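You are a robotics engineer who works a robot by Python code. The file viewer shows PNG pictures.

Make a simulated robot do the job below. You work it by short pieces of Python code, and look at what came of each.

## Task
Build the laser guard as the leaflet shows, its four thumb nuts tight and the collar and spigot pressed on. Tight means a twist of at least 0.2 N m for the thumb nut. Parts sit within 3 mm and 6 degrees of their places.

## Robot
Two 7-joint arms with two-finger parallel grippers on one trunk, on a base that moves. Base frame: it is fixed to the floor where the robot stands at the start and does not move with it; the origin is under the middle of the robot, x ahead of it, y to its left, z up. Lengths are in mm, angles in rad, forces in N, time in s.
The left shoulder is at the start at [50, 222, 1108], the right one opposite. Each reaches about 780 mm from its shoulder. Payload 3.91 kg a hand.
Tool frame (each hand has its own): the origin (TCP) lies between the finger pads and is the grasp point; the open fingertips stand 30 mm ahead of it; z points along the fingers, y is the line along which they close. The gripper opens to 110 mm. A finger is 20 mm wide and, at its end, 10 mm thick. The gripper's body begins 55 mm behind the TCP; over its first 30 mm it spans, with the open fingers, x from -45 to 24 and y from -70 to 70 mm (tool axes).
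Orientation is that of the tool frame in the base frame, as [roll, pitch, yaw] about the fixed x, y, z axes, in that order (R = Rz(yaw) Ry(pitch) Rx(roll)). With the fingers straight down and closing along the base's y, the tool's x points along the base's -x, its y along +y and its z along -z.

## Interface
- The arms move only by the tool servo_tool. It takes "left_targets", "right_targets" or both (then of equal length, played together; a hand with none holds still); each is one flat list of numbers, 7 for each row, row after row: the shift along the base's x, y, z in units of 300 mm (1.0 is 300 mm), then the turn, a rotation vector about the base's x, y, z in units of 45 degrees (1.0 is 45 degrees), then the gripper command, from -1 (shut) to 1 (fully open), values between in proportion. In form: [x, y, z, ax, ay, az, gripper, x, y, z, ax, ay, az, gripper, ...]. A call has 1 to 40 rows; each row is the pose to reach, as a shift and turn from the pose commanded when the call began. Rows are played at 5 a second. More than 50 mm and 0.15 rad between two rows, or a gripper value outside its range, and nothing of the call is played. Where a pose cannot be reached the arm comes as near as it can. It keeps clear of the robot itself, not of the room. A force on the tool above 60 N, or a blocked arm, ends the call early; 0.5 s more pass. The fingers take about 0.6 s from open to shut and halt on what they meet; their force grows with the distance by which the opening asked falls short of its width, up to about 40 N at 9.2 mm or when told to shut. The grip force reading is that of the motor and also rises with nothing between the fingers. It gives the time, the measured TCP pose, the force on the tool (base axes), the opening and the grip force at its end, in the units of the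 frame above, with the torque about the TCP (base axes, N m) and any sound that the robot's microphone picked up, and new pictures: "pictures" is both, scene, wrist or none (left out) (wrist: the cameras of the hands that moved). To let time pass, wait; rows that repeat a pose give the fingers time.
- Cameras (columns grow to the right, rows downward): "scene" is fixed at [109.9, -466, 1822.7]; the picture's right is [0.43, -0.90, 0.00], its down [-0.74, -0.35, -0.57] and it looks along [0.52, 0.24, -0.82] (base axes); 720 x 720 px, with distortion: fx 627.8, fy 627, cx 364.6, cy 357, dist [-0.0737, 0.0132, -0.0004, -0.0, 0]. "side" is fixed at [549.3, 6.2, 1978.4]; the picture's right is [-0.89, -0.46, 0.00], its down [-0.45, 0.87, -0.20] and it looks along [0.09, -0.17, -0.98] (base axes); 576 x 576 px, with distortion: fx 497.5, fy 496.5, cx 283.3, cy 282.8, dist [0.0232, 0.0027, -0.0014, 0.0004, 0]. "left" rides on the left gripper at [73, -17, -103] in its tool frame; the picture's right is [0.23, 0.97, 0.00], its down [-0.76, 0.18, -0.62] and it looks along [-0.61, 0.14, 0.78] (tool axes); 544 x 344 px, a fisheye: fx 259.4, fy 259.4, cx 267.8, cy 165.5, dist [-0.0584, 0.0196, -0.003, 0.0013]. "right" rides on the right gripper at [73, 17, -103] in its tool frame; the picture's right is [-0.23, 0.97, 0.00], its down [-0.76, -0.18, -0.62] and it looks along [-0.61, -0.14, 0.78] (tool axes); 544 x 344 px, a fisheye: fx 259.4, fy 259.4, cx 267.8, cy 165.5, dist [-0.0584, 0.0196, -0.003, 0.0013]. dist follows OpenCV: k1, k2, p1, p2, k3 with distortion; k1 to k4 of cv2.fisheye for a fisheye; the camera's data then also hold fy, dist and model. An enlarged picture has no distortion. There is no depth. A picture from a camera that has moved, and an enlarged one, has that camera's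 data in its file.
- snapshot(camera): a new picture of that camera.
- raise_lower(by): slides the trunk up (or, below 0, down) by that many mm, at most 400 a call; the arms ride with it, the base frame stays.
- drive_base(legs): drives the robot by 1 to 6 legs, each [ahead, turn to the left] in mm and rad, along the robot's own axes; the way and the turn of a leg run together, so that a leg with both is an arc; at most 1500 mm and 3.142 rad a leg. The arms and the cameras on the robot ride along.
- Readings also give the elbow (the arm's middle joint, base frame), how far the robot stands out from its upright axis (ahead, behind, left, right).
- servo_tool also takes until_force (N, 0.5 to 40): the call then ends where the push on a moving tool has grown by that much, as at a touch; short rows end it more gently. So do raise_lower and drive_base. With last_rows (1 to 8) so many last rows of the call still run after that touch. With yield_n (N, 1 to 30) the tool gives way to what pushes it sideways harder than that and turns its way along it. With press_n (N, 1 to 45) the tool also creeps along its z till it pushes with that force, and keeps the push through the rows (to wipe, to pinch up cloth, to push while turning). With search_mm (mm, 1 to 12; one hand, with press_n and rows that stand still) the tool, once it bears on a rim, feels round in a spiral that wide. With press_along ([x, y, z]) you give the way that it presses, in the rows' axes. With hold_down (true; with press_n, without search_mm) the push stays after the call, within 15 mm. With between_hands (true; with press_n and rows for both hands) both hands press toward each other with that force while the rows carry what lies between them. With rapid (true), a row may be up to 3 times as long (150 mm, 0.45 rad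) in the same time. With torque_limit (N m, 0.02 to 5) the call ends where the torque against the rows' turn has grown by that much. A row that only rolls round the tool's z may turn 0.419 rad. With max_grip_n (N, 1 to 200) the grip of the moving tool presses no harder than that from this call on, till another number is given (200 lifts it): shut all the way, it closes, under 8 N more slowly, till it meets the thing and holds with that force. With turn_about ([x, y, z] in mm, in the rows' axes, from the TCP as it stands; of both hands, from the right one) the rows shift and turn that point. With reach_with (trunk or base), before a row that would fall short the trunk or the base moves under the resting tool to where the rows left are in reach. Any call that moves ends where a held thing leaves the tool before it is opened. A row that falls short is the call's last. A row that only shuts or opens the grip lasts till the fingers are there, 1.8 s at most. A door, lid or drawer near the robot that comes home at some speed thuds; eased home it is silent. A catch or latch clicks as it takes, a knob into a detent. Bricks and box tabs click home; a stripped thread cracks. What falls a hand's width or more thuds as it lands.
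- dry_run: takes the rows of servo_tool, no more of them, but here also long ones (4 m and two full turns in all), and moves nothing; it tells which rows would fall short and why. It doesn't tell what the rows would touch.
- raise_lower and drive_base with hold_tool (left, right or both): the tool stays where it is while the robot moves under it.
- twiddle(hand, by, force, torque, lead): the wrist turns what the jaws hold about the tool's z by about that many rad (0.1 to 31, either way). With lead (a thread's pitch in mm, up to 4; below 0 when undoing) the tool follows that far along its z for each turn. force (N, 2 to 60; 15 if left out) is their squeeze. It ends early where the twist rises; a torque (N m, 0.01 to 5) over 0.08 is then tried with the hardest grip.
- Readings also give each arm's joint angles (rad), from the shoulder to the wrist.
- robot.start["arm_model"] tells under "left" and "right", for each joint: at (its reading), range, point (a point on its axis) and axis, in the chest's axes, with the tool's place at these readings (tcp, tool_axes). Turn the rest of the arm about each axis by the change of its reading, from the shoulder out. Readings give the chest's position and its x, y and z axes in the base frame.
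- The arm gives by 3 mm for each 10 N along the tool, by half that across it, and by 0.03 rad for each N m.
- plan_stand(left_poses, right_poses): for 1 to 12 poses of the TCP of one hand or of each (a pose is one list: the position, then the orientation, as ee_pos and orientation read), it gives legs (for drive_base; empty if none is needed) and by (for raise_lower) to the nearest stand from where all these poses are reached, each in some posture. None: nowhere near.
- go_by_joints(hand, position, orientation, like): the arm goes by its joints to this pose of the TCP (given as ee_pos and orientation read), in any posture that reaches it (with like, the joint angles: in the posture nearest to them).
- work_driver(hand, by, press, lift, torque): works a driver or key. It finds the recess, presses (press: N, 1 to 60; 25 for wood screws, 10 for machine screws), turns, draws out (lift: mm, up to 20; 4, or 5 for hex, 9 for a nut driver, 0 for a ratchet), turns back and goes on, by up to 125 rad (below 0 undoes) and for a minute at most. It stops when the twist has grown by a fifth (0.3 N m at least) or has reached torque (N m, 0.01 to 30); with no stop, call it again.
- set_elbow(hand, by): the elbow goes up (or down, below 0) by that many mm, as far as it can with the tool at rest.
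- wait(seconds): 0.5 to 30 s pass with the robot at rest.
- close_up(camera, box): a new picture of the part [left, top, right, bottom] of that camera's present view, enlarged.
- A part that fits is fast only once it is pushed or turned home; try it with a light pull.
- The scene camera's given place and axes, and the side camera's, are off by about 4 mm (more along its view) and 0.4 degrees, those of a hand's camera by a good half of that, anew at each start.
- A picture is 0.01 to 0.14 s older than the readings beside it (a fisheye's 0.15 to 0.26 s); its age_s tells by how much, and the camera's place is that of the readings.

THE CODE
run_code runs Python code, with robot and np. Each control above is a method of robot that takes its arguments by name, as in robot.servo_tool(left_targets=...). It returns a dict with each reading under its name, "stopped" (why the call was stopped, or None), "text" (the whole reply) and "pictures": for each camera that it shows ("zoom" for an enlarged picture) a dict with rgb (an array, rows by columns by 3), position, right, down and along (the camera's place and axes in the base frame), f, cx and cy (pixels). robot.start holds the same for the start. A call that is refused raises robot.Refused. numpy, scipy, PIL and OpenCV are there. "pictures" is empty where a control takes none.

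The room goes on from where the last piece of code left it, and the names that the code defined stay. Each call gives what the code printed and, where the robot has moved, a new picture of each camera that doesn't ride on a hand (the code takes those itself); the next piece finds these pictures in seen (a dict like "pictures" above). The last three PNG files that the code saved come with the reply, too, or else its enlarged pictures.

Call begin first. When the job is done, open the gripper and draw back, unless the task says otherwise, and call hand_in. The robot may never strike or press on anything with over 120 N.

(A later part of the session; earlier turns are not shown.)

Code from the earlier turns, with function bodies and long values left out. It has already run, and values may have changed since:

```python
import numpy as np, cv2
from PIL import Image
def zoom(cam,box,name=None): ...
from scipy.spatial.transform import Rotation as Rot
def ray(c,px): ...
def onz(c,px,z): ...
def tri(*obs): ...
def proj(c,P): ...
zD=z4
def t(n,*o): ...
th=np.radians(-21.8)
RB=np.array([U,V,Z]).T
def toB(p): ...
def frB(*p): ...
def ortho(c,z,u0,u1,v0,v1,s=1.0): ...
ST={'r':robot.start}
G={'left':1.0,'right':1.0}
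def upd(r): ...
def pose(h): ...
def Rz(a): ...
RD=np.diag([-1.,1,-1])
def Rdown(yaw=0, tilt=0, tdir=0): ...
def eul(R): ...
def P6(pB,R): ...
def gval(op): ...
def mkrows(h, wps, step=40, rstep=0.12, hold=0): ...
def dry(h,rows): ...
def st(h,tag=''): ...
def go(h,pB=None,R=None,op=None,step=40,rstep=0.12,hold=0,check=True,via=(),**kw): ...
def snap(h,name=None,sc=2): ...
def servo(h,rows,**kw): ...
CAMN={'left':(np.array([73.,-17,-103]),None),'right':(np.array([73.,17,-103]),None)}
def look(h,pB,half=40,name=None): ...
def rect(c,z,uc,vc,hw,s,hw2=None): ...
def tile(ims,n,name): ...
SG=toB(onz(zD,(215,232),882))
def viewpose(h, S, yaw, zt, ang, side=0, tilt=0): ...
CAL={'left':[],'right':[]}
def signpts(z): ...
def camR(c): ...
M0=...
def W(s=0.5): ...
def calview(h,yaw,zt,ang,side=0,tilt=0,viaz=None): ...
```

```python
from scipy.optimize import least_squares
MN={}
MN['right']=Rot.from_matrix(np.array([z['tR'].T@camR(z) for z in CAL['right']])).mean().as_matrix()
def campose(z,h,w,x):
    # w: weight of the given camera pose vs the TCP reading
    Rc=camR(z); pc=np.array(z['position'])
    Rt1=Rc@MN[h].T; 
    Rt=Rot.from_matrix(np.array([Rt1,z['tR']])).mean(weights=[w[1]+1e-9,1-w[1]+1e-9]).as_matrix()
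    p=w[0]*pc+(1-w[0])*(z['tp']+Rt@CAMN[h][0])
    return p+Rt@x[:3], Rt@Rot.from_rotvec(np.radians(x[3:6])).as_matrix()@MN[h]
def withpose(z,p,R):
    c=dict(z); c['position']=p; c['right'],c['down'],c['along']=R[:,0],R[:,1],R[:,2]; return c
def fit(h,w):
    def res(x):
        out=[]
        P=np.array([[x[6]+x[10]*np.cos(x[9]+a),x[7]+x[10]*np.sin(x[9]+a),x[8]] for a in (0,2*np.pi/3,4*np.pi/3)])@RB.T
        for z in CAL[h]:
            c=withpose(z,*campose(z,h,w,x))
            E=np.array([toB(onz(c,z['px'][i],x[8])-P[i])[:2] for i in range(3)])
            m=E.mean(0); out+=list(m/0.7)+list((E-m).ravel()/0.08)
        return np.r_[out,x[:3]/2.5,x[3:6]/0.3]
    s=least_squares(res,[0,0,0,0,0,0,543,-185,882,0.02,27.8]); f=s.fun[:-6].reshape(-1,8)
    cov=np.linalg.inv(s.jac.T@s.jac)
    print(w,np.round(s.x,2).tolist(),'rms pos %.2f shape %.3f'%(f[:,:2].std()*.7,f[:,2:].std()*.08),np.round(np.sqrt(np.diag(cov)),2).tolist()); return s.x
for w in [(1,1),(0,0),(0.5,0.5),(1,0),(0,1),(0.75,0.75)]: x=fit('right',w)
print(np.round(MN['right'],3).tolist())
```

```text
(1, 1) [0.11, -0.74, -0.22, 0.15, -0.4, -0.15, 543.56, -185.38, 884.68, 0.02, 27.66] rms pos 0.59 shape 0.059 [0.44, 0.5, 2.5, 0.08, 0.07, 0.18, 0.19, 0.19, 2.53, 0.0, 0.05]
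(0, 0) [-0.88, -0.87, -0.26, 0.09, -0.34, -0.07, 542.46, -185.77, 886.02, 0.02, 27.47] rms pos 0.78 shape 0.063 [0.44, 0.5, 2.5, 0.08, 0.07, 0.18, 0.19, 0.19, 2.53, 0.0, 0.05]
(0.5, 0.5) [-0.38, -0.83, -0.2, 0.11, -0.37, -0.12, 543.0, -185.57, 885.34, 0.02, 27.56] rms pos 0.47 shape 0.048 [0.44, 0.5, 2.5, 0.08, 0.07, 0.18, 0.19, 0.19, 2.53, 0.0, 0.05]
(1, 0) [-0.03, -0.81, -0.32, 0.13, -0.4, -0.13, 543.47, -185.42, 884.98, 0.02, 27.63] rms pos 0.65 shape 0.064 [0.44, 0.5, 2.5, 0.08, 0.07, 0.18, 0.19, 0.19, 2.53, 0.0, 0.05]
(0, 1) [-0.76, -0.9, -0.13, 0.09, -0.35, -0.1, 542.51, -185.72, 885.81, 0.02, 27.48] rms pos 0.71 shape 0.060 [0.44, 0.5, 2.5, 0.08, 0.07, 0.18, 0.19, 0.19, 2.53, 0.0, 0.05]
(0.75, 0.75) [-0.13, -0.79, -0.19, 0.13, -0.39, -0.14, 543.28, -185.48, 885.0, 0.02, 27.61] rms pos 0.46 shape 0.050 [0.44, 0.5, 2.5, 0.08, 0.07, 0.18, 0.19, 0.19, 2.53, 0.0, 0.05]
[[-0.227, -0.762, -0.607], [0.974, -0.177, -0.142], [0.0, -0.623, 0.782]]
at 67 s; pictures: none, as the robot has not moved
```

```python
XC={'right':fit('right',(0.6,0.6))}
go('right',[430,-450,1150],Rdown(-90)); st('right')
go('left',[560,100,1130],Rdown(0)); 
for a in [(0,1150,28),(-50,1080,15,0.2),(0,1080,10),(60,1080,15,-0.2),(120,1090,20),(180,1080,20),(240,1080,15),(230,1150,25),(180,975,28,0,0,1080),(130,985,25,0.1),(90,1000,20),(45,985,25,-0.1),(0,970,28),(0,1080,20,0.1)]:
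    calview('left',*a)
st('left')
MN['left']=Rot.from_matrix(np.array([z['tR'].T@camR(z) for z in CAL['left']])).mean().as_matrix()
for w in [(1,1),(0,0),(0.6,0.6)]: XC['left']=fit('left',w)
```

```text
(0.6, 0.6) [-0.28, -0.81, -0.19, 0.12, -0.38, -0.12, 543.11, -185.54, 885.2, 0.02, 27.58] rms pos 0.45 shape 0.048 [0.44, 0.5, 2.5, 0.08, 0.07, 0.18, 0.19, 0.19, 2.53, 0.0, 0.05]
 right p [ 429.3 -448.3 1147.9] yaw -90.2 lean(u,v) 0.0 0.3 F [ 0.4  0.4 -0.2] T [0.0, -0.03, -0.01] op 110.0 gf 0.0 q [0.7, 2.2, -0.65, 1.98, -1.07, 1.52, -1.57]
0 left hand would fall short: row 8, 9 (row 8: joint 2 at its end (1 is at the shoulder); short by 19.0 mm and 0.0 rad; no clear posture reaches the last pose from here; it does with the tool turned by [-0.489, 0.192, 0.0] rad about the base axes; with reach_with the robot looks for a place from which the rows are in reach)
-50 left hand would fall short: row 8, 9 (row 8: joint 2 at its end (1 is at the shoulder); short by 16.0 mm and 0.052 rad; no clear posture reaches the last pose from here; it does with the tool turned by [-0.157, 0.489, 0.0] rad about the base axes; with reach_with the robot looks for a place from which the rows are in reach)
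0 left hand would fall short: row 8 (row 8: joint 2 at its end (1 is at the shoulder); short by 20.0 mm and 0.0 rad; no clear posture reaches the last pose from here; it does with the tool turned by [-0.244, 0.105, 0.0] rad about the base axes; with reach_with the robot looks for a place from which the rows are in reach)
60 1080 [ 544.5 -180.7  882. ] ang -1.42 len 48.04 [71.78, -16.57, -102.37]
120 left hand would fall short: row 2, 3, 4, 5, 6, 7, 8, 9 (row 2: joint 2 at its end (1 is at the shoulder); short by 9.0 mm and 0.105 rad; no clear posture reaches the last pose from here; it does with the tool turned by [-0.524, -0.07, 0.0] rad about the base axes; with reach_with the robot looks for a place from which the rows are in reach)
180 left hand would fall short: row 8, 9, 10, 11, 12, 13, 14, 15, 16, 17, 18 (row 8: joint 2 at its end (1 is at the shoulder); short by 4.0 mm and 0.105 rad; no clear posture reaches the last pose from here; it does with the tool turned by [-0.244, -0.105, 0.0] rad about the base axes; with reach_with the robot looks for a place from which the rows are in reach)
240 left hand would fall short: row 13, 14, 15, 16, 17, 18, 19, 20, 21, 22, 23, 24, 25, 26, 27 (row 13: joint 2 at its end (1 is at the shoulder); short by 2.0 mm and 0.122 rad; no clear posture reaches the last pose from here; it does with the tool turned by [-0.209, -0.157, 0.0] rad about the base axes; with reach_with the robot looks for a place from which the rows are in reach)
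230 1150 [ 539.9 -188.7  882. ] ang -1.47 len 47.90 [73.39, -17.66, -101.83]
180 left hand would fall short: row 6, 7, 8 (row 6: joint 2 at its end (1 is at the shoulder); short by 4.0 mm and 0.035 rad; no clear posture reaches the last pose from here; it does with the tool turned by [-0.244, -0.105, 0.0] rad about the base axes; with reach_with the robot looks for a place from which the rows are in reach)
130 left hand would fall short: row 11, 12, 13, 14, 15 (row 11: joint 2 at its end (1 is at the shoulder); short by 10.0 mm and 0.087 rad; no clear posture reaches the last pose from here; it does with the tool turned by [-0.244, -0.087, 0.0] rad about the base axes; with reach_with the robot looks for a place from which the rows are in reach)
90 left hand would fall short: row 16, 17, 18, 19, 20, 21 (row 16: joint 2 at its end (1 is at the shoulder); short by 10.0 mm and 0.122 rad; no clear posture reaches the last pose from here; it does with the tool turned by [-0.244, -0.105, 0.0] rad about the base axes; with reach_with the robot looks for a place from which the rows are in reach)
45 left hand would fall short: row 9, 10, 11, 12, 13, 14, 15, 16, 17, 18, 19, 20, 21, 22, 23, 24, 25, 26 (row 9: the arm would meet the robot's body; short by 10.0 mm and 0.157 rad; no clear posture reaches the last pose from here; it does with the tool turned by [-0.244, -0.105, 0.0] rad about the base axes; with reach_with the robot looks for a place from which the rows are in reach)
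0 left hand would fall short: row 8, 9, 10, 11, 12, 13, 14, 15, 16, 17, 18, 19 (row 8: the arm would meet the robot's body; short by 11.0 mm and 0.105 rad; no clear posture reaches the last pose from here; it does with the tool turned by [-0.244, 0.105, 0.0] rad about the base axes; with reach_with the robot looks for a place from which the rows are in reach)
0 left hand would fall short: row 7, 8, 9, 10, 11, 12, 13, 14, 15, 16, 17, 18, 19 (row 7: the arm would meet the robot's body; short by 4.0 mm and 0.052 rad; no clear posture reaches the last pose from here; it does with the tool turned by [-0.489, 0.192, 0.0] rad about the base axes; with reach_with the robot looks for a place from which the rows are in reach)
 left p [ 585.   -90.6 1150.9] yaw -129.7 lean(u,v) 0.2 0.0 F [ 0.6 -1.  -0.6] T [-0.03, 0.01, 0.0] op 110.1 gf 0.1 q [2.28, -0.27, -2.05, 1.14, -0.66, 1.37, 2.01]
(1, 1) [0.56, 0.15, -0.0, 0.12, 0.16, -0.0, 542.13, -183.5, 889.55, 0.03, 26.99] rms pos 0.02 shape 0.014 [1.84, 1.27, 2.5, 0.19, 0.18, 0.29, 0.63, 0.81, 4.31, 0.01, 0.3]
(0, 0) [1.03, 0.22, -0.0, 0.14, 0.21, -0.01, 542.28, -185.34, 887.64, 0.03, 27.22] rms pos 0.03 shape 0.013 [1.84, 1.27, 2.5, 0.19, 0.18, 0.29, 0.63, 0.82, 4.32, 0.01, 0.3]
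(0.6, 0.6) [0.78, 0.18, -0.0, 0.13, 0.18, -0.01, 542.2, -184.28, 888.68, 0.03, 27.09] rms pos 0.02 shape 0.014 [1.84, 1.27, 2.5, 0.19, 0.18, 0.29, 0.63, 0.81, 4.31, 0.01, 0.3]
at 81 s; pictures: scene, side, tmp.png
```

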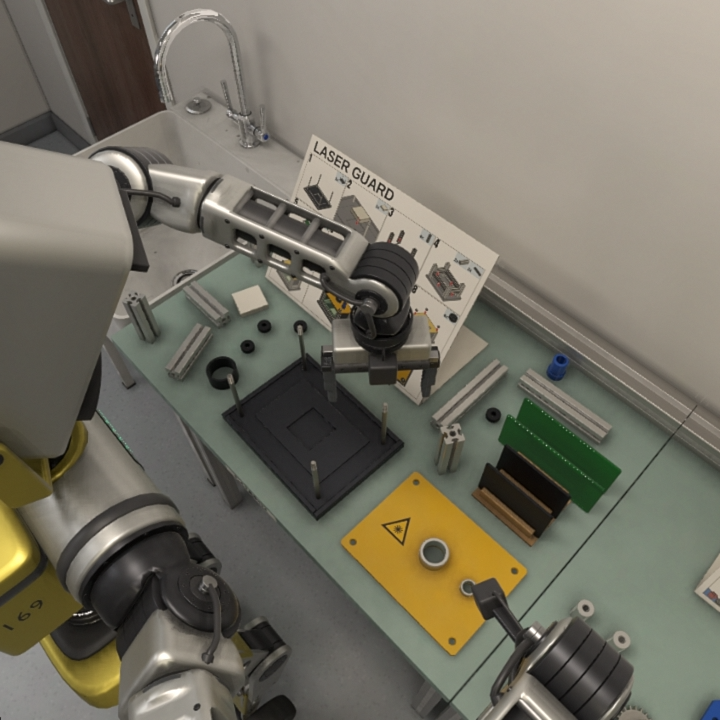

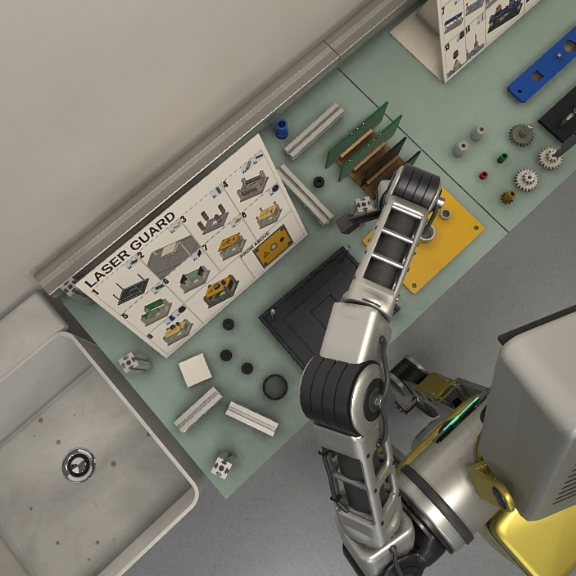

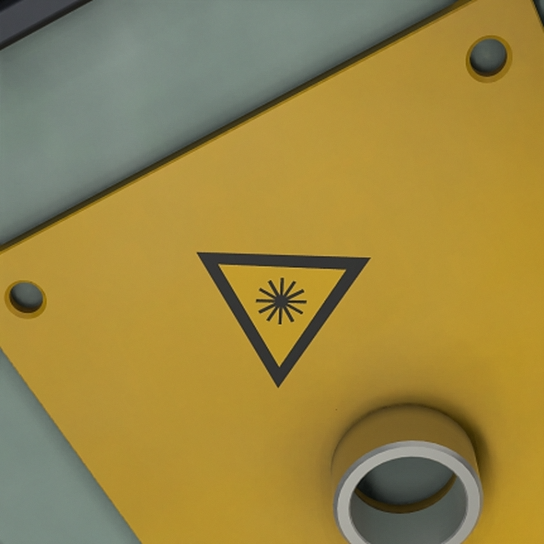

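```python
def base():
    x,y,hd=ST['r']['robot x, y, heading']; b=toB([x,y,0]); print('base',b[:2],'hd %.1f'%np.degrees(hd-th),'chest z',ST['r']['chest position'][2],'out',ST['r']['stands out']); return b[0],b[1],hd-th
def drive(legs,**kw):
    r=upd(robot.drive_base(legs=legs,**kw))
    if r['stopped']: print('  !!',r['text'])
    base(); return r
go('left',[585,0,1150],Rdown(170))
drive([[0,-0.52]]); st('left')
for a in [(180,1080,20),(230,1080,15),(180,975,28,0,0,1080),(130,985,25,0.1),(90,1000,20),(45,985,25,-0.1),(0,970,28),(0,1080,20,0.1),(-50,1080,15,0.2),(0,1150,28),(60,1080,15,-0.2),(120,1090,20)]:
    calview('left',*a)
st('left')
MN['left']=Rot.from_matrix(np.array([z['tR'].T@camR(z) for z in CAL['left']])).mean().as_matrix()
for w in [(1,1),(0,0),(0.6,0.6)]: XC['left']=fit('left',w)
```

```text
base [179.5  32.2] hd -30.3 chest z 1205.3 out [502.0, 293.0, 293.0, 543.0]
 left p [ 512.1 -196.6 1150.3] yaw 139.9 lean(u,v) 0.2 0.2 F [-0.9  0.3  0.8] T [-0.02, 0.0, 0.02] op 110.1 gf 0.1 q [2.21, 0.08, -1.9, 1.49, -0.91, 1.4, 1.06]
180 1080 [ 538.2 -186.9  882. ] ang -1.48 len 48.05 [73.04, -18.28, -102.19]
230 1080 [ 540.3 -188.7  882. ] ang -1.45 len 47.99 [73.34, -18.39, -100.28]
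180 975 [ 539.2 -186.2  882. ] ang -1.50 len 47.90 [73.62, -17.17, -100.84]
130 985 [ 537.4 -183.   882. ] ang -1.53 len 48.16 [71.04, -15.19, -103.9]
90 1000 [ 541.1 -181.3  882. ] ang -1.62 len 47.97 [72.51, -16.93, -102.17]
45 985 [ 544.3 -180.8  882. ] ang -1.44 len 47.99 [72.67, -14.48, -101.99]
0 970 [ 546.7 -183.5  882. ] ang -1.52 len 48.33 [73.16, -16.33, -103.92]
0 1080 [ 544.5 -183.5  882. ] ang -1.62 len 47.93 [74.86, -15.6, -101.73]
-50 1080 [ 545.4 -187.2  882. ] ang -1.56 len 47.86 [74.22, -16.62, -102.09]
0 1150 [ 546.2 -185.7  882. ] ang -1.48 len 47.73 [72.46, -17.42, -100.2]
60 1080 [ 544.8 -181.5  882. ] ang -1.44 len 48.19 [72.0, -16.31, -102.47]
120 1090 [ 538.6 -182.7  882. ] ang -1.50 len 47.89 [71.92, -15.16, -100.88]
 left p [ 569.1 -212.8 1089.1] yaw 120.3 lean(u,v) 0.1 0.0 F [-0.4 -0.1 -0.2] T [0.01, 0.0, 0.02] op 110.1 gf 0.1 q [2.12, 0.03, -2.09, 1.35, -0.9, 1.28, 0.55]
(1, 1) [3.11, -1.73, -0.01, -0.23, 0.04, 0.12, 542.11, -185.17, 883.91, 0.02, 27.48] rms pos 0.64 shape 0.063 [0.48, 0.53, 2.5, 0.08, 0.08, 0.19, 0.2, 0.2, 2.54, 0.0, 0.05]
(0, 0) [3.6, -1.25, 0.12, -0.15, 0.15, 0.16, 542.64, -185.89, 882.02, 0.02, 27.73] rms pos 0.69 shape 0.060 [0.48, 0.54, 2.5, 0.08, 0.08, 0.19, 0.2, 0.2, 2.54, 0.0, 0.05]
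(0.6, 0.6) [3.31, -1.53, 0.07, -0.2, 0.08, 0.14, 542.31, -185.44, 883.1, 0.02, 27.58] rms pos 0.44 shape 0.047 [0.48, 0.54, 2.5, 0.08, 0.08, 0.19, 0.2, 0.2, 2.54, 0.0, 0.05]
at 116 s; pictures: scene, side, tmp.png
```

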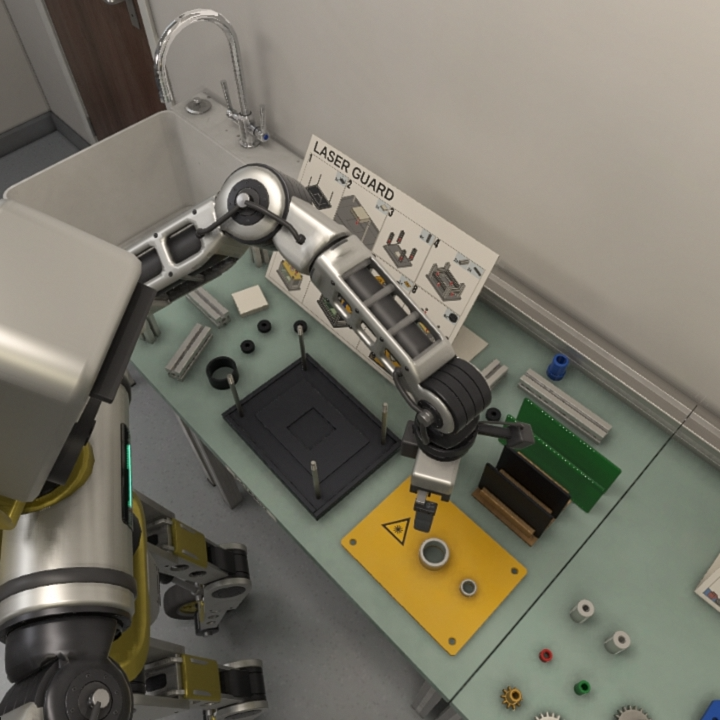

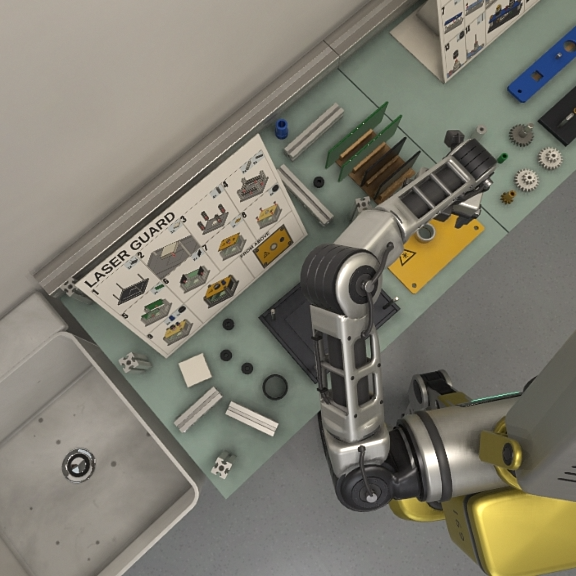

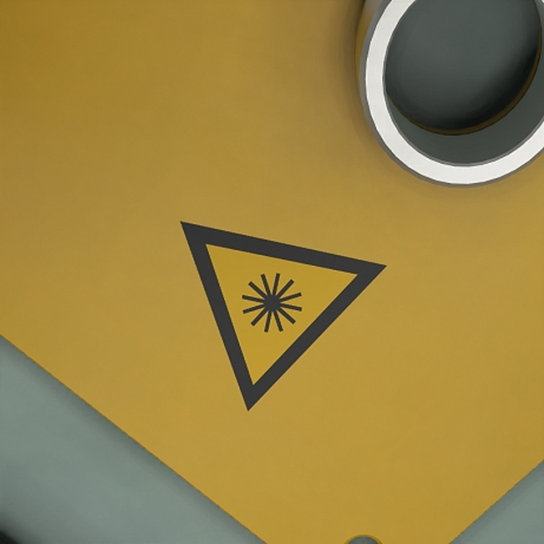

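```python
EST={}; LOG=[]
def meas(h):
    r=ST['r']; return np.array(r[h+'_ee_pos'],float), Rot.from_euler('xyz',r[h+'_orientation']).as_matrix()
def reset(h): p,R=meas(h); EST[h]=dict(p=p,R=R,var=0.45)
def blend(h,p,R,v=0.45):
    e=EST[h]; k=e['var']/(e['var']+v); dp=p-e['p']; dr=Rot.from_matrix(R@e['R'].T).as_rotvec()
    if np.linalg.norm(dp)>4 or np.linalg.norm(dr)>0.02: print('  (est off by',toB(dp),np.degrees(dr),')'); k=1
    LOG.append((h,toB(dp),np.degrees(toB(dr))))
    e['p']=e['p']+k*dp; e['R']=Rot.from_rotvec(k*dr).as_matrix()@e['R']; e['var']=(1-k)*e['var'] if k<1 else v
def pose(h): return EST[h]['p'].copy(),EST[h]['R'].copy()
def servo(h,rows,contact=False,**kw):
    r=upd(robot.servo_tool(**{h+'_targets':[float(x) for row in rows for x in row]},**kw)); G[h]=rows[-1][6]
    extra=[l for l in r['text'].split('\n') if not any(l.startswith(k) for k in ('clock','left_','right_','trunk travel','robot x','stands out','chest ','left joints allow','right joints allow'))]
    if r['stopped'] or extra: print('  !!',r['stopped'],extra)
    if r['stopped'] or any(k in kw for k in ('press_n','yield_n','reach_with','turn_about')): reset(h)
    else:
        e=EST[h]; L=np.array(rows[-1]); e['p']=e['p']+L[:3]*300; e['R']=Rot.from_rotvec(L[3:6]*np.pi/4).as_matrix()@e['R']
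        e['var']+=0.02+0.0006*np.linalg.norm(L[:3]*300)+0.05*np.linalg.norm(L[3:6])
        if not contact: blend(h,*meas(h))
    return r
def drive(legs,**kw):
    r=upd(robot.drive_base(legs=legs,**kw))
    if r['stopped']: print('  !!',r['text'])
    W(0.5); reset('left'); reset('right'); base(); return r
def cal(z):
    # camera with the fitted mount, from the filtered tool pose
    h=z['hand']; x=XC[h]; p,R=z['tp'],z['tR']
    return withpose(z,p+R@(CAMN[h][0]+x[:3]),R@Rot.from_rotvec(np.radians(x[3:6])).as_matrix()@MN[h])
LASTC={}
def look(h,pB=None,half=40,name=None,wait=0.5):
    if wait: W(wait)
    c=dict(robot.snapshot(camera=h)['pictures'][h])
    if h in ('left','right'):
        key=tuple(c['position'])
        if LASTC.get(h)!=key:
            Rt=camR(c)@MN[h].T; blend(h,np.array(c['position'])-Rt@CAMN[h][0],Rt,0.35); LASTC[h]=key
    if pB is None:
        z=c
        if name: Image.fromarray(c['rgb']).resize((c['rgb'].shape[1]*2,c['rgb'].shape[0]*2),Image.LANCZOS).save(name)
    else:
        px=proj(c,frB(pB)); Wd,H=c['rgb'].shape[1],c['rgb'].shape[0]
        px=np.clip(px,[8-half,8-half],[Wd+half-8,H+half-8])
        box=[max(0,px[0]-half),max(0,px[1]-half),min(Wd,px[0]+half),min(H,px[1]+half)]
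        z=dict(zoom(h,box,name))
    z['hand']=h
    if h in ('left','right'):
        z['tp'],z['tR']=pose(h); z=cal(z)
    return z
def rel(h,d=(0,0,0),yaw=0,**kw):
    p,R=pose(h); return go(h,toB(p)+np.array(d,float),Rz(yaw)@R,**kw)
def st(h,tag=''):
    p,R=pose(h); r=ST['r']; Rb=RB.T@R@RD
    yaw=np.degrees(np.arctan2(Rb[1,0],Rb[0,0])); zt=RB.T@R[:,2]
    print(tag,h,'p',toB(p),'m',toB(meas(h)[0]),'yaw %.1f'%yaw,'lean %.1f %.1f'%tuple(np.degrees(np.arcsin(zt[:2]))),'F',RB.T@np.array(r[h+'_ft_force']),'T',np.round(RB.T@np.array(r[h+'_ft_torque']),2).tolist(),'op',r[h+'_opening'],'gf',r[h+'_gripper_force'],'q6,7',[round(x,2) for x in r[h+'_joint angles'][5:]])
reset('left'); reset('right')
go('left',[530,-205,1000],Rdown(90),op=0); go('left',[530,-205,925],Rdown(90)); st('left')
z=look('left',[530,-205,895],60,'a.png')
r=rel('left',[0,0,-20],step=1.0,until_force=3); W(0.6); st('left','touch')
z2=look('left',[530,-205,885],60,'b.png',wait=0); st('left')
rel('left',[0,0,30],op=0); W(); st('left')
```

```text
left p [ 530.1 -205.   925. ] m [ 530.2 -204.9  925.1] yaw 90.0 lean -0.1 -0.1 F [-0.8 -0.2  0.2] T [-0.02, 0.03, 0.02] op 0.0 gf 31.1 q6,7 [0.97, 0.26]
  !! stopped in row 11 (left hand): the force on the tool changed by as much as was asked; the commanded pose now lies on the row's line, as far along as the tool got ["stopped in row 11 (left hand): the force on the tool changed by as much as was asked; the commanded pose now lies on the row's line, as far along as the tool got"]
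touch left p [ 530.5 -205.2  915.3] m [ 530.5 -205.2  915.3] yaw 89.9 lean -0.2 -0.3 F [-0.5  0.  -0.1] T [-0.01, -0.02, -0.01] op 0.0 gf 31.1 q6,7 [0.96, 0.26]
 left p [ 529.4 -205.1  914.6] m [ 530.5 -205.2  915.3] yaw 89.9 lean -0.2 -0.2 F [-0.5  0.  -0.1] T [-0.01, -0.02, -0.01] op 0.0 gf 31.1 q6,7 [0.96, 0.26]
 left p [ 529.3 -205.3  945.3] m [ 529.3 -205.8  946.7] yaw 89.9 lean -0.2 -0.3 F [ 0.8  0.1 -0.4] T [-0.01, 0.03, 0.0] op 0.0 gf 31.2 q6,7 [1.01, 0.25]
at 124 s; pictures: scene, side, a.png, b.png
```

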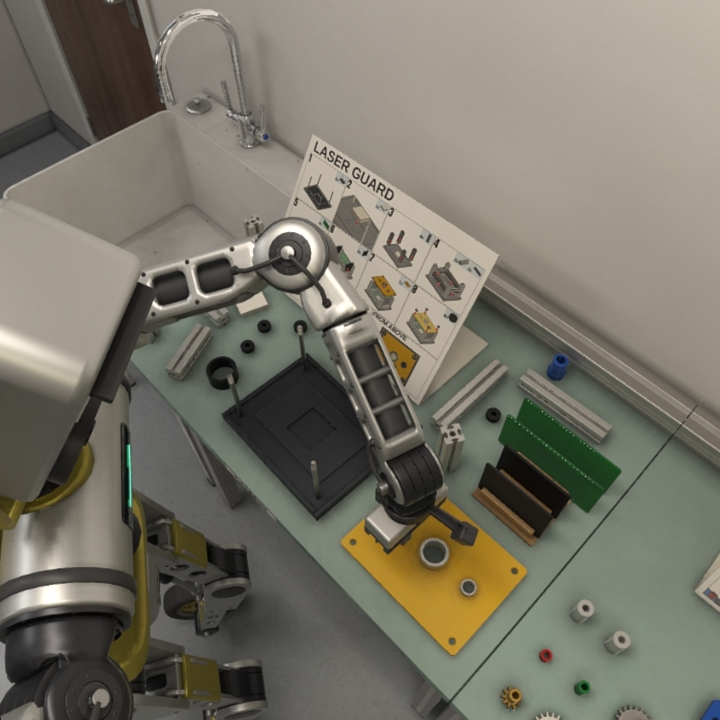

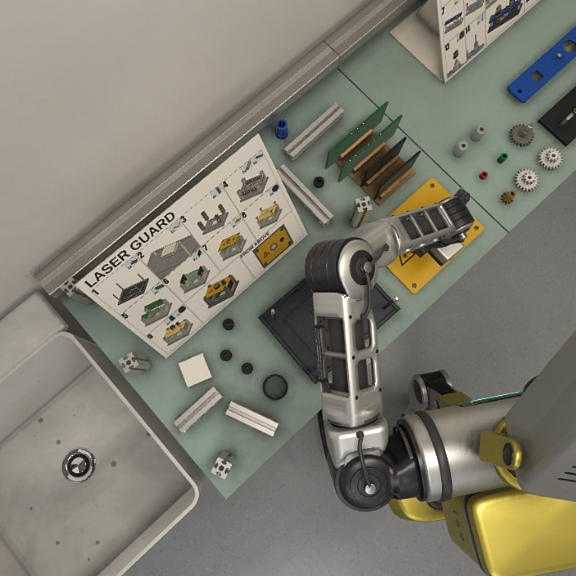

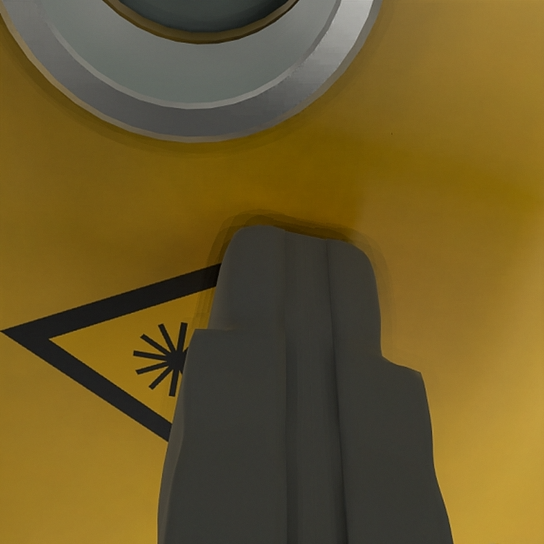

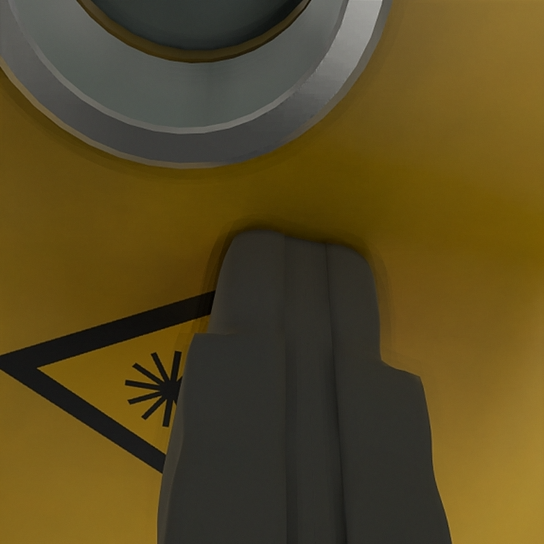

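```python
XC['right'][2]=0.5; XC['left'][2]=-1.3
go('left',[530,-205,1130],Rdown(90),op=110)
drive([[20,0.52]])
go('left',[554,36,1085],Rdown(0)); st('left')
RODS={'FL':[624,136],'NL':[484,136],'FR':[624,-64],'NR':[484,-64]}
vp=look('left',[554,36,897],45,'a.png')
def grid(im,uc,vc,hw,s,hw2=None,step=10,col=(255,0,0)):
    hw2=hw2 or hw; im=im.copy()
    for u in np.arange(np.ceil((uc-hw)/step)*step,uc+hw,step):
        y=int(round((uc+hw-u)*s-.5)); cv2.line(im,(0,y),(10,y),col,1); cv2.putText(im,'%d'%u,(11,y+4),0,0.35,col,1)
    for v in np.arange(np.ceil((vc-hw2)/step)*step,vc+hw2,step):
        x=int(round((vc+hw2-v)*s-.5)); cv2.line(im,(x,0),(x,10),col,1); cv2.putText(im,'%d'%v,(x-10,21),0,0.35,col,1)
    return im
def gam(im,g=0.55): return (255*(im/255.)**g).astype(np.uint8)
Image.fromarray(grid(gam(rect(vp,899,554,36,40,10)),554,36,40,10)).save('b.png')
c=look('left',name='c.png',wait=0)
```

```text
base [203.4  31.9] hd -0.5 chest z 1204.8 out [496.0, 293.0, 293.0, 543.0]
 left p [ 553.6   35.9 1085.4] m [ 553.4   35.9 1085.7] yaw -0.2 lean 0.1 -0.3 F [-0.5  1.1  0.2] T [-0.0, 0.01, -0.02] op 109.8 gf 0.1 q6,7 [1.42, -1.61]
at 132 s; pictures: scene, side, a.png, b.png, c.png
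```

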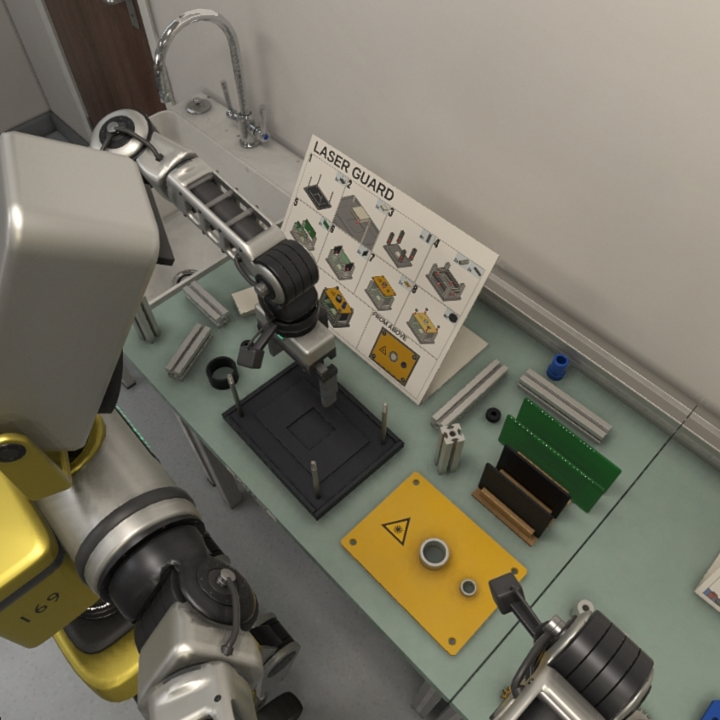

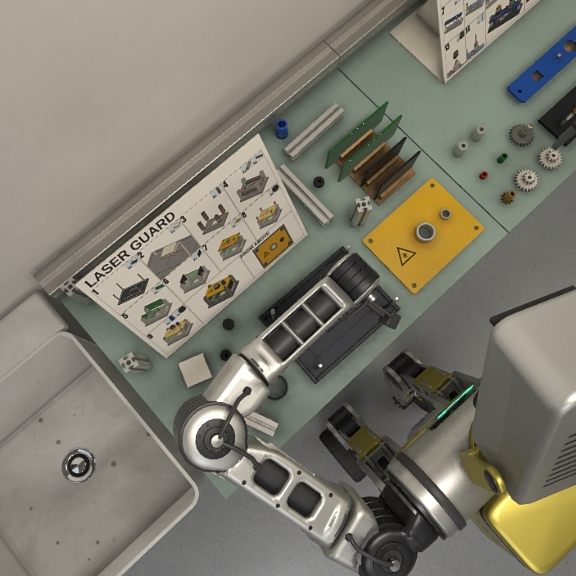

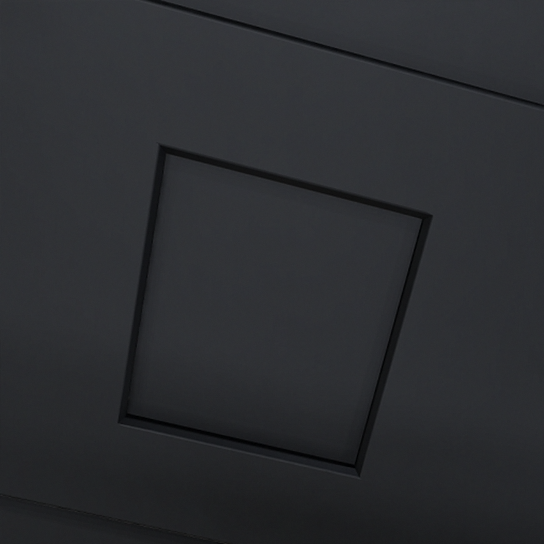

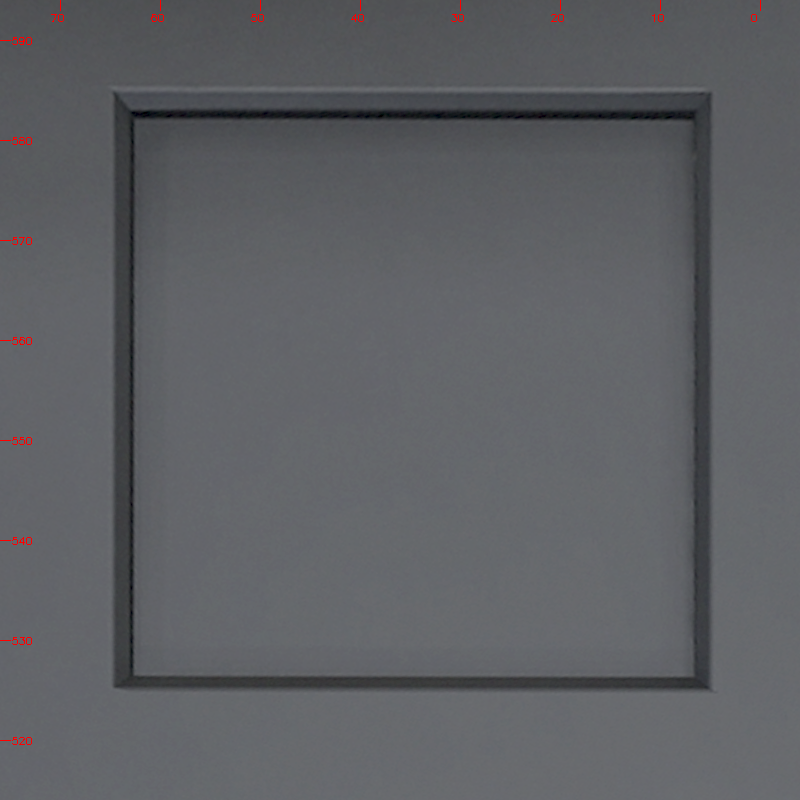

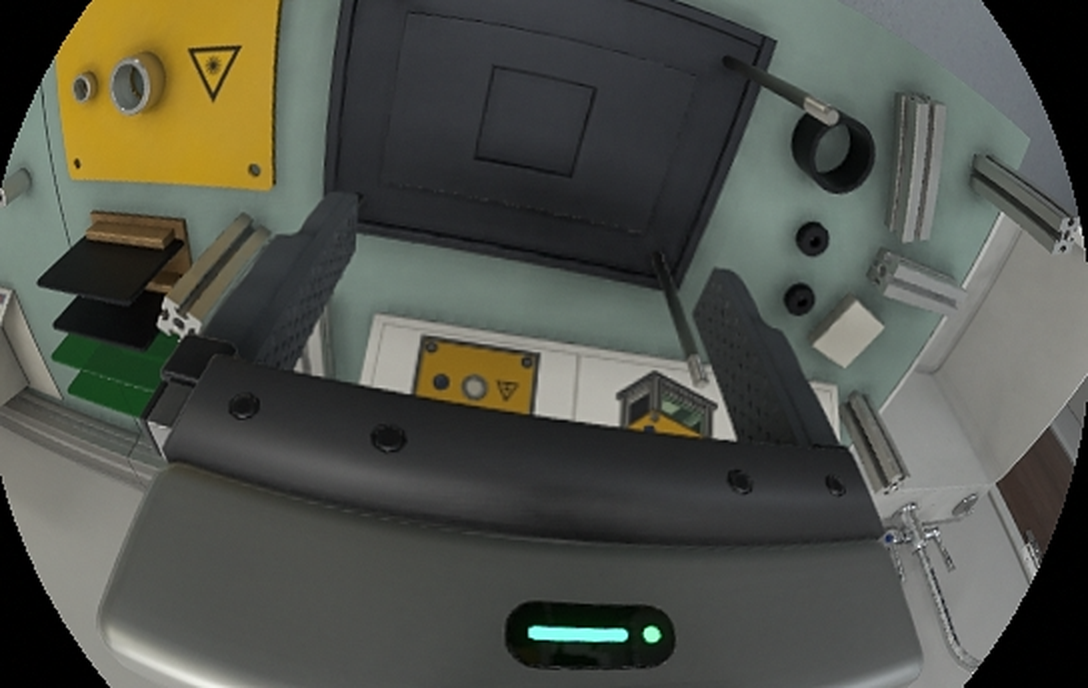

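```python
go('left',[530,36,1110],Rdown(0))
V1={k:look('left',list(p)+[1018],25,wait=0.5 if k=='FL' else 0) for k,p in RODS.items() if k[0]=='N' or True}
go('left',[580,36,1110],Rdown(180))
V2={k:look('left',list(p)+[1018],25,wait=0.5 if k=='FL' else 0) for k,p in RODS.items()}
vp2=look('left',[554,36,897],45,wait=0)
tile([grid(rect(Vv[k],1018,*RODS[k],12,12),*RODS[k],12,12,step=5) for Vv in (V1,V2) for k in RODS],4,'a.png')
Image.fromarray(grid(gam(rect(vp2,899,554,36,40,10)),554,36,40,10)).save('b.png')
```

```text
at 140 s; pictures: scene, side, a.png, b.png
```

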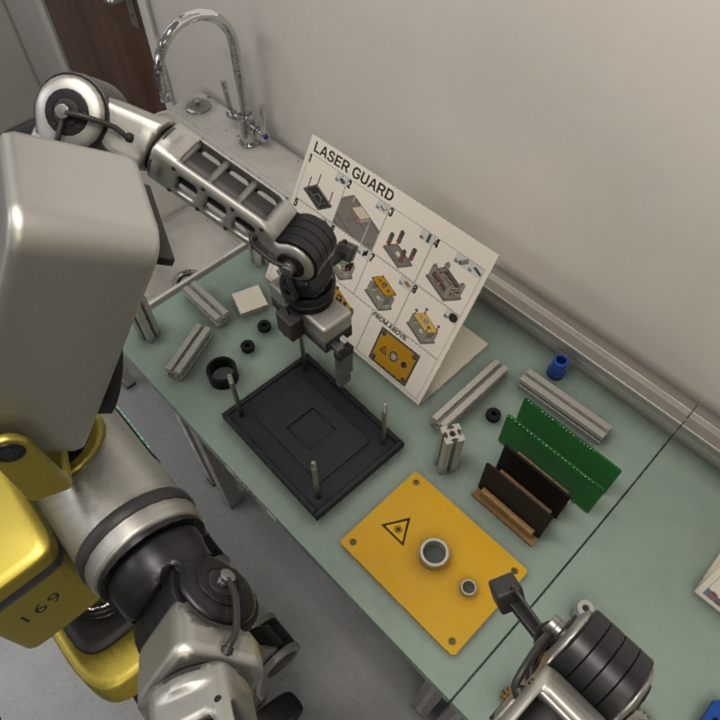

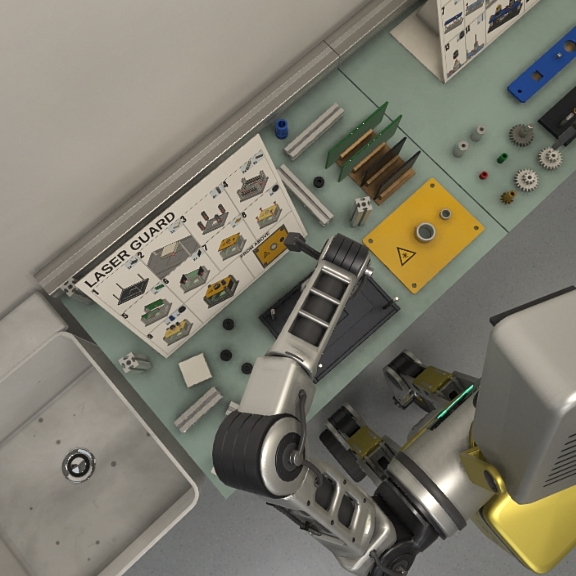

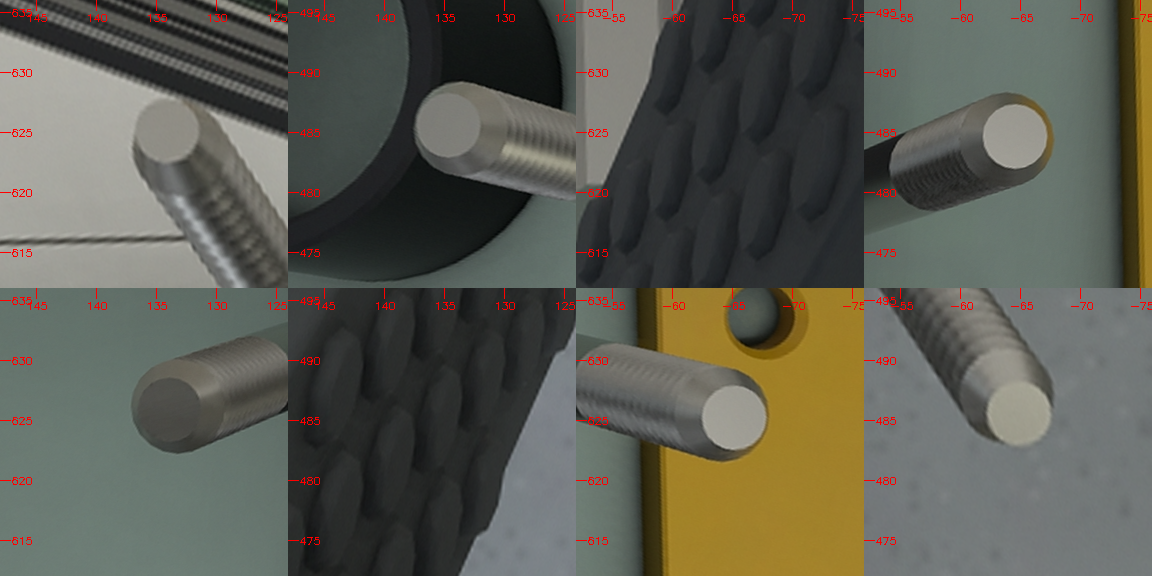

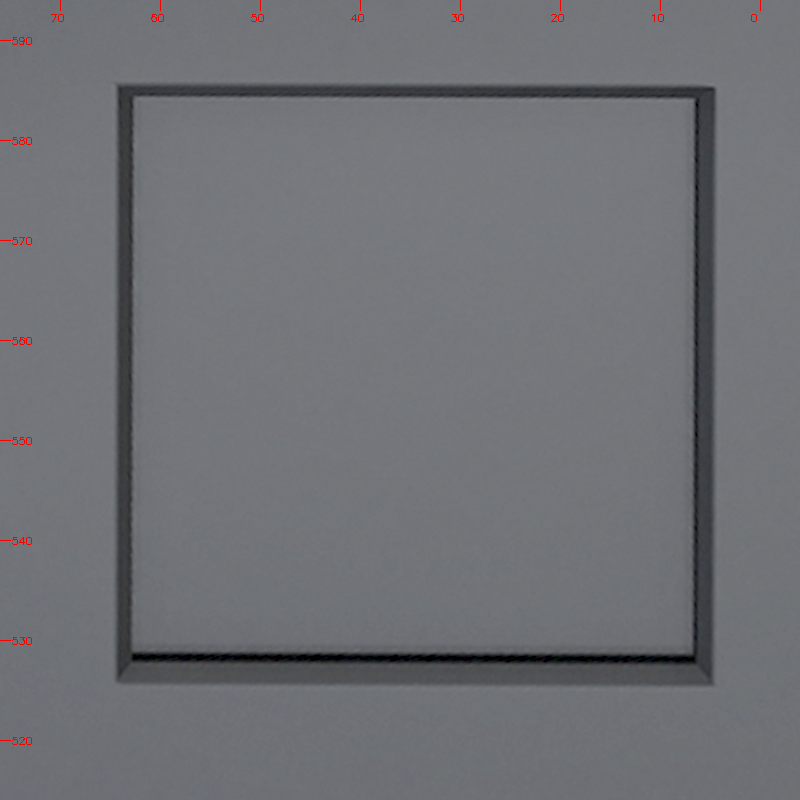

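```python
BC=np.array([555.3,34.7]); BY=-0.1
RODS={'FL':[625.4,134.5],'NL':[485.4,134.8],'FR':[625.2,-65.3],'NR':[485.2,-65.0]}
go('left',[620,330,1075],Rdown(163)); st('left')
t2=look('left',[651,336,892],50)
go('left',[640,340,1075],Rdown(73)); st('left')
t1=look('left',[651,336,892],50)
c=look('left',name='c.png',wait=0)
tile([grid(rect(t,892,651,336,45,7),651,336,45,7) for t in (t1,t2)],2,'a.png')
```

```text
left p [ 619.6  330.7 1075. ] m [ 619.   331.7 1074.9] yaw 162.8 lean 0.0 0.1 F [ 0.4 -0.4 -0.3] T [-0.01, -0.02, 0.0] op 109.8 gf 0.0 q6,7 [1.46, 0.41]
 left p [ 640.1  339.7 1075.4] m [ 640.2  339.2 1076. ] yaw 73.1 lean 0.0 -0.0 F [0.4 0.4 0.3] T [0.02, 0.01, 0.06] op 109.8 gf 0.0 q6,7 [1.5, -1.2]
at 146 s; pictures: scene, side, c.png, a.png
```

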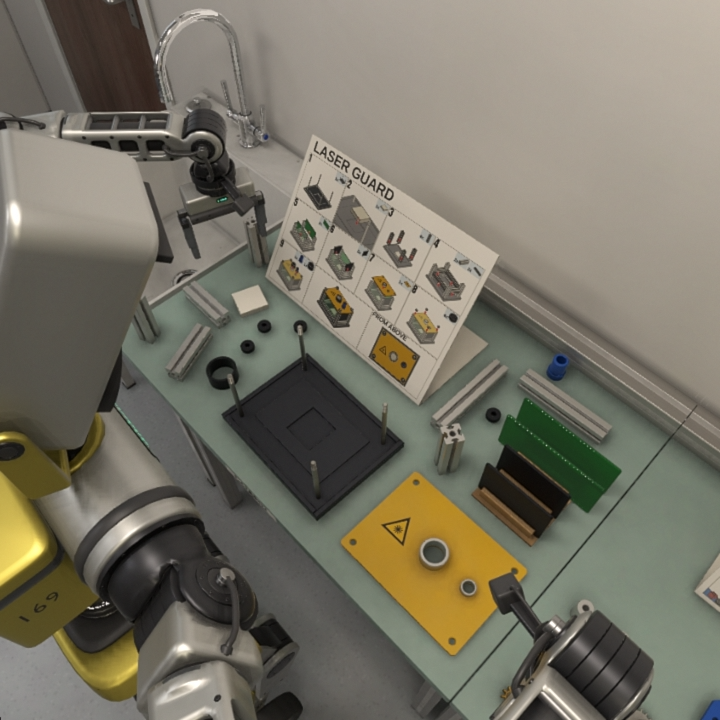

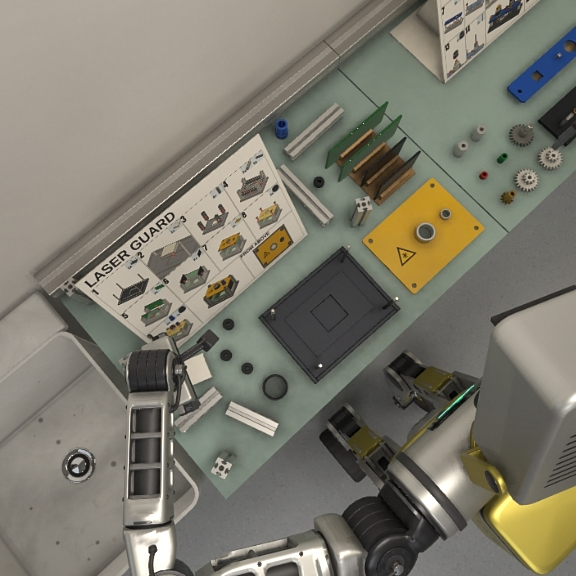

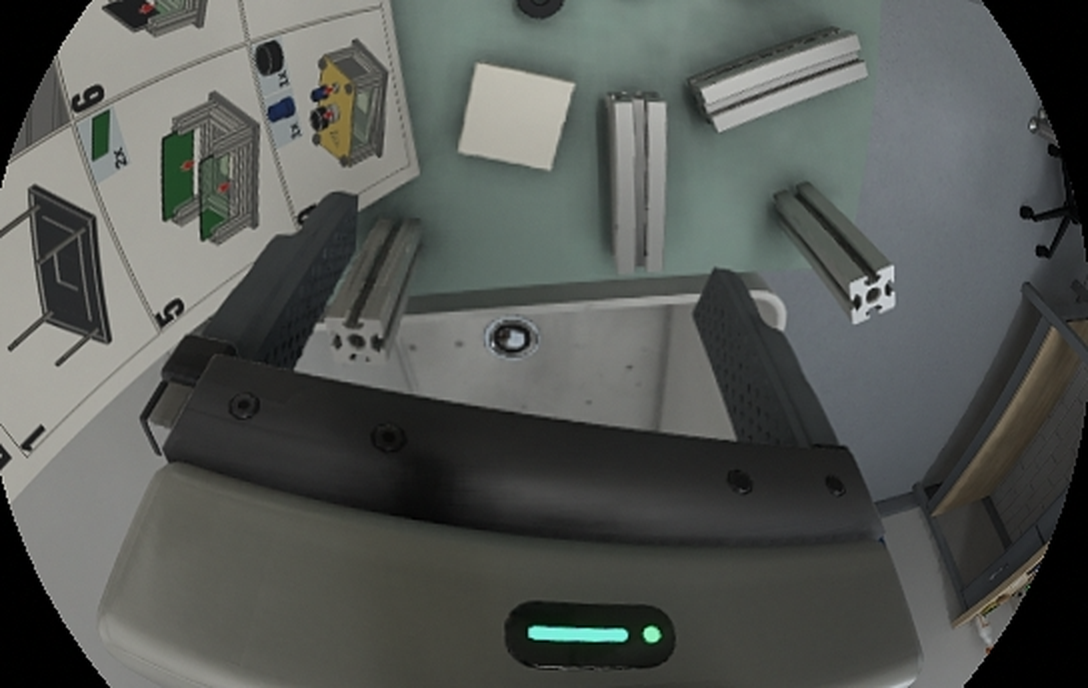

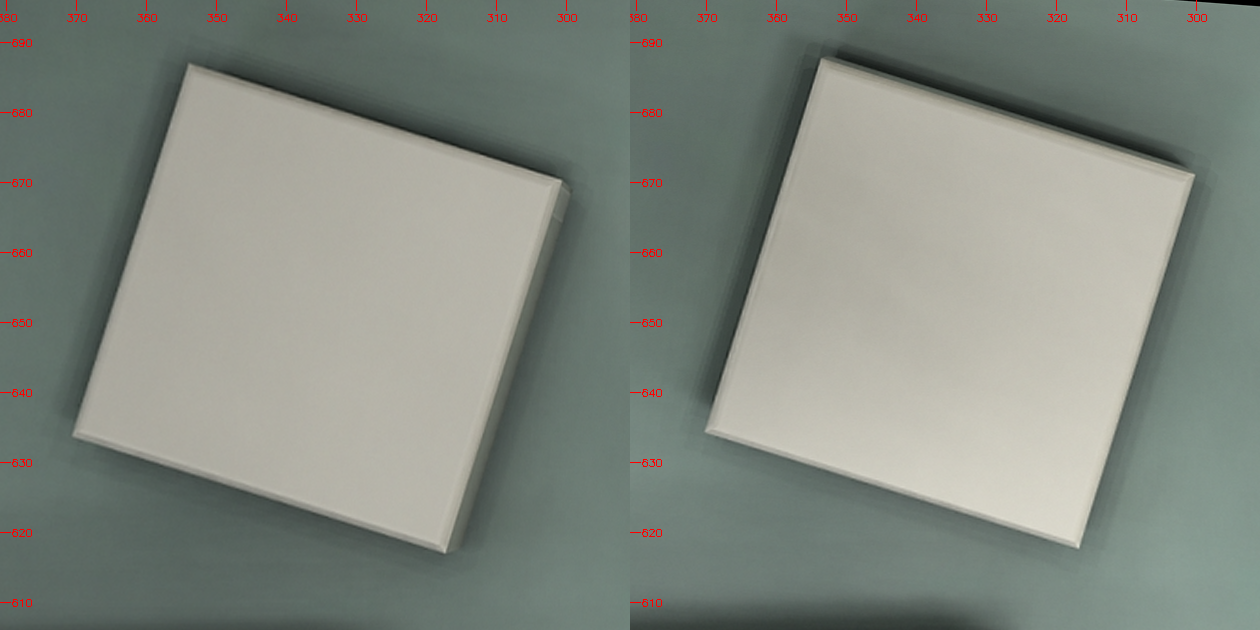

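```python
TP=[652.3,335.4]
go('left',TP+[1060],Rdown(162.75),op=72)
go('left',TP+[945],Rdown(162.75),step=25); W(); st('left')
z=look('left',TP+[892],75,'a.png',wait=0)
Image.fromarray(grid(rect(z,892,651,336,45,7),651,336,45,7)).save('b.png'); st('left')
print([ (l[1].round(1).tolist(),l[2].round(2).tolist()) for l in LOG[-12:]])
```

```text
left p [652.4 335.3 945.2] m [652.9 334.8 945.3] yaw 162.8 lean -0.0 -0.0 F [0.  0.  0.2] T [-0.01, 0.03, 0.03] op 71.8 gf 0.0 q6,7 [1.17, 0.38]
 left p [652.3 336.  944.9] m [652.9 334.8 945.3] yaw 162.8 lean -0.1 -0.0 F [0.  0.  0.2] T [-0.01, 0.03, 0.03] op 71.8 gf 0.0 q6,7 [1.17, 0.38]
[([-0.7, 0.7, -1.2], [-0.02, 0.02, 0.0]), ([-0.7, 0.3, 0.4], [0.38, -0.23, 0.28]), ([0.5, 0.8, -0.6], [0.39, 0.04, 0.16]), ([2.2, -1.8, 0.3], [0.21, -0.11, 0.31]), ([-1.6, -0.9, -0.4], [0.06, -0.04, -0.03]), ([-1.0, 1.7, -0.1], [0.12, -0.1, -0.45]), ([-0.6, 0.2, -1.0], [-0.02, 0.03, -0.06]), ([0.2, -0.8, 1.0], [-0.03, -0.09, 0.23]), ([0.6, 0.2, -0.9], [0.06, -0.03, 0.07]), ([-0.3, 0.4, 0.2], [-0.07, 0.08, 0.2]), ([0.4, -0.4, 0.5], [-0.07, 0.08, 0.15]), ([-0.3, 2.3, -0.8], [-0.07, 0.1, 0.1])]
at 151 s; pictures: scene, side, a.png, b.png
```

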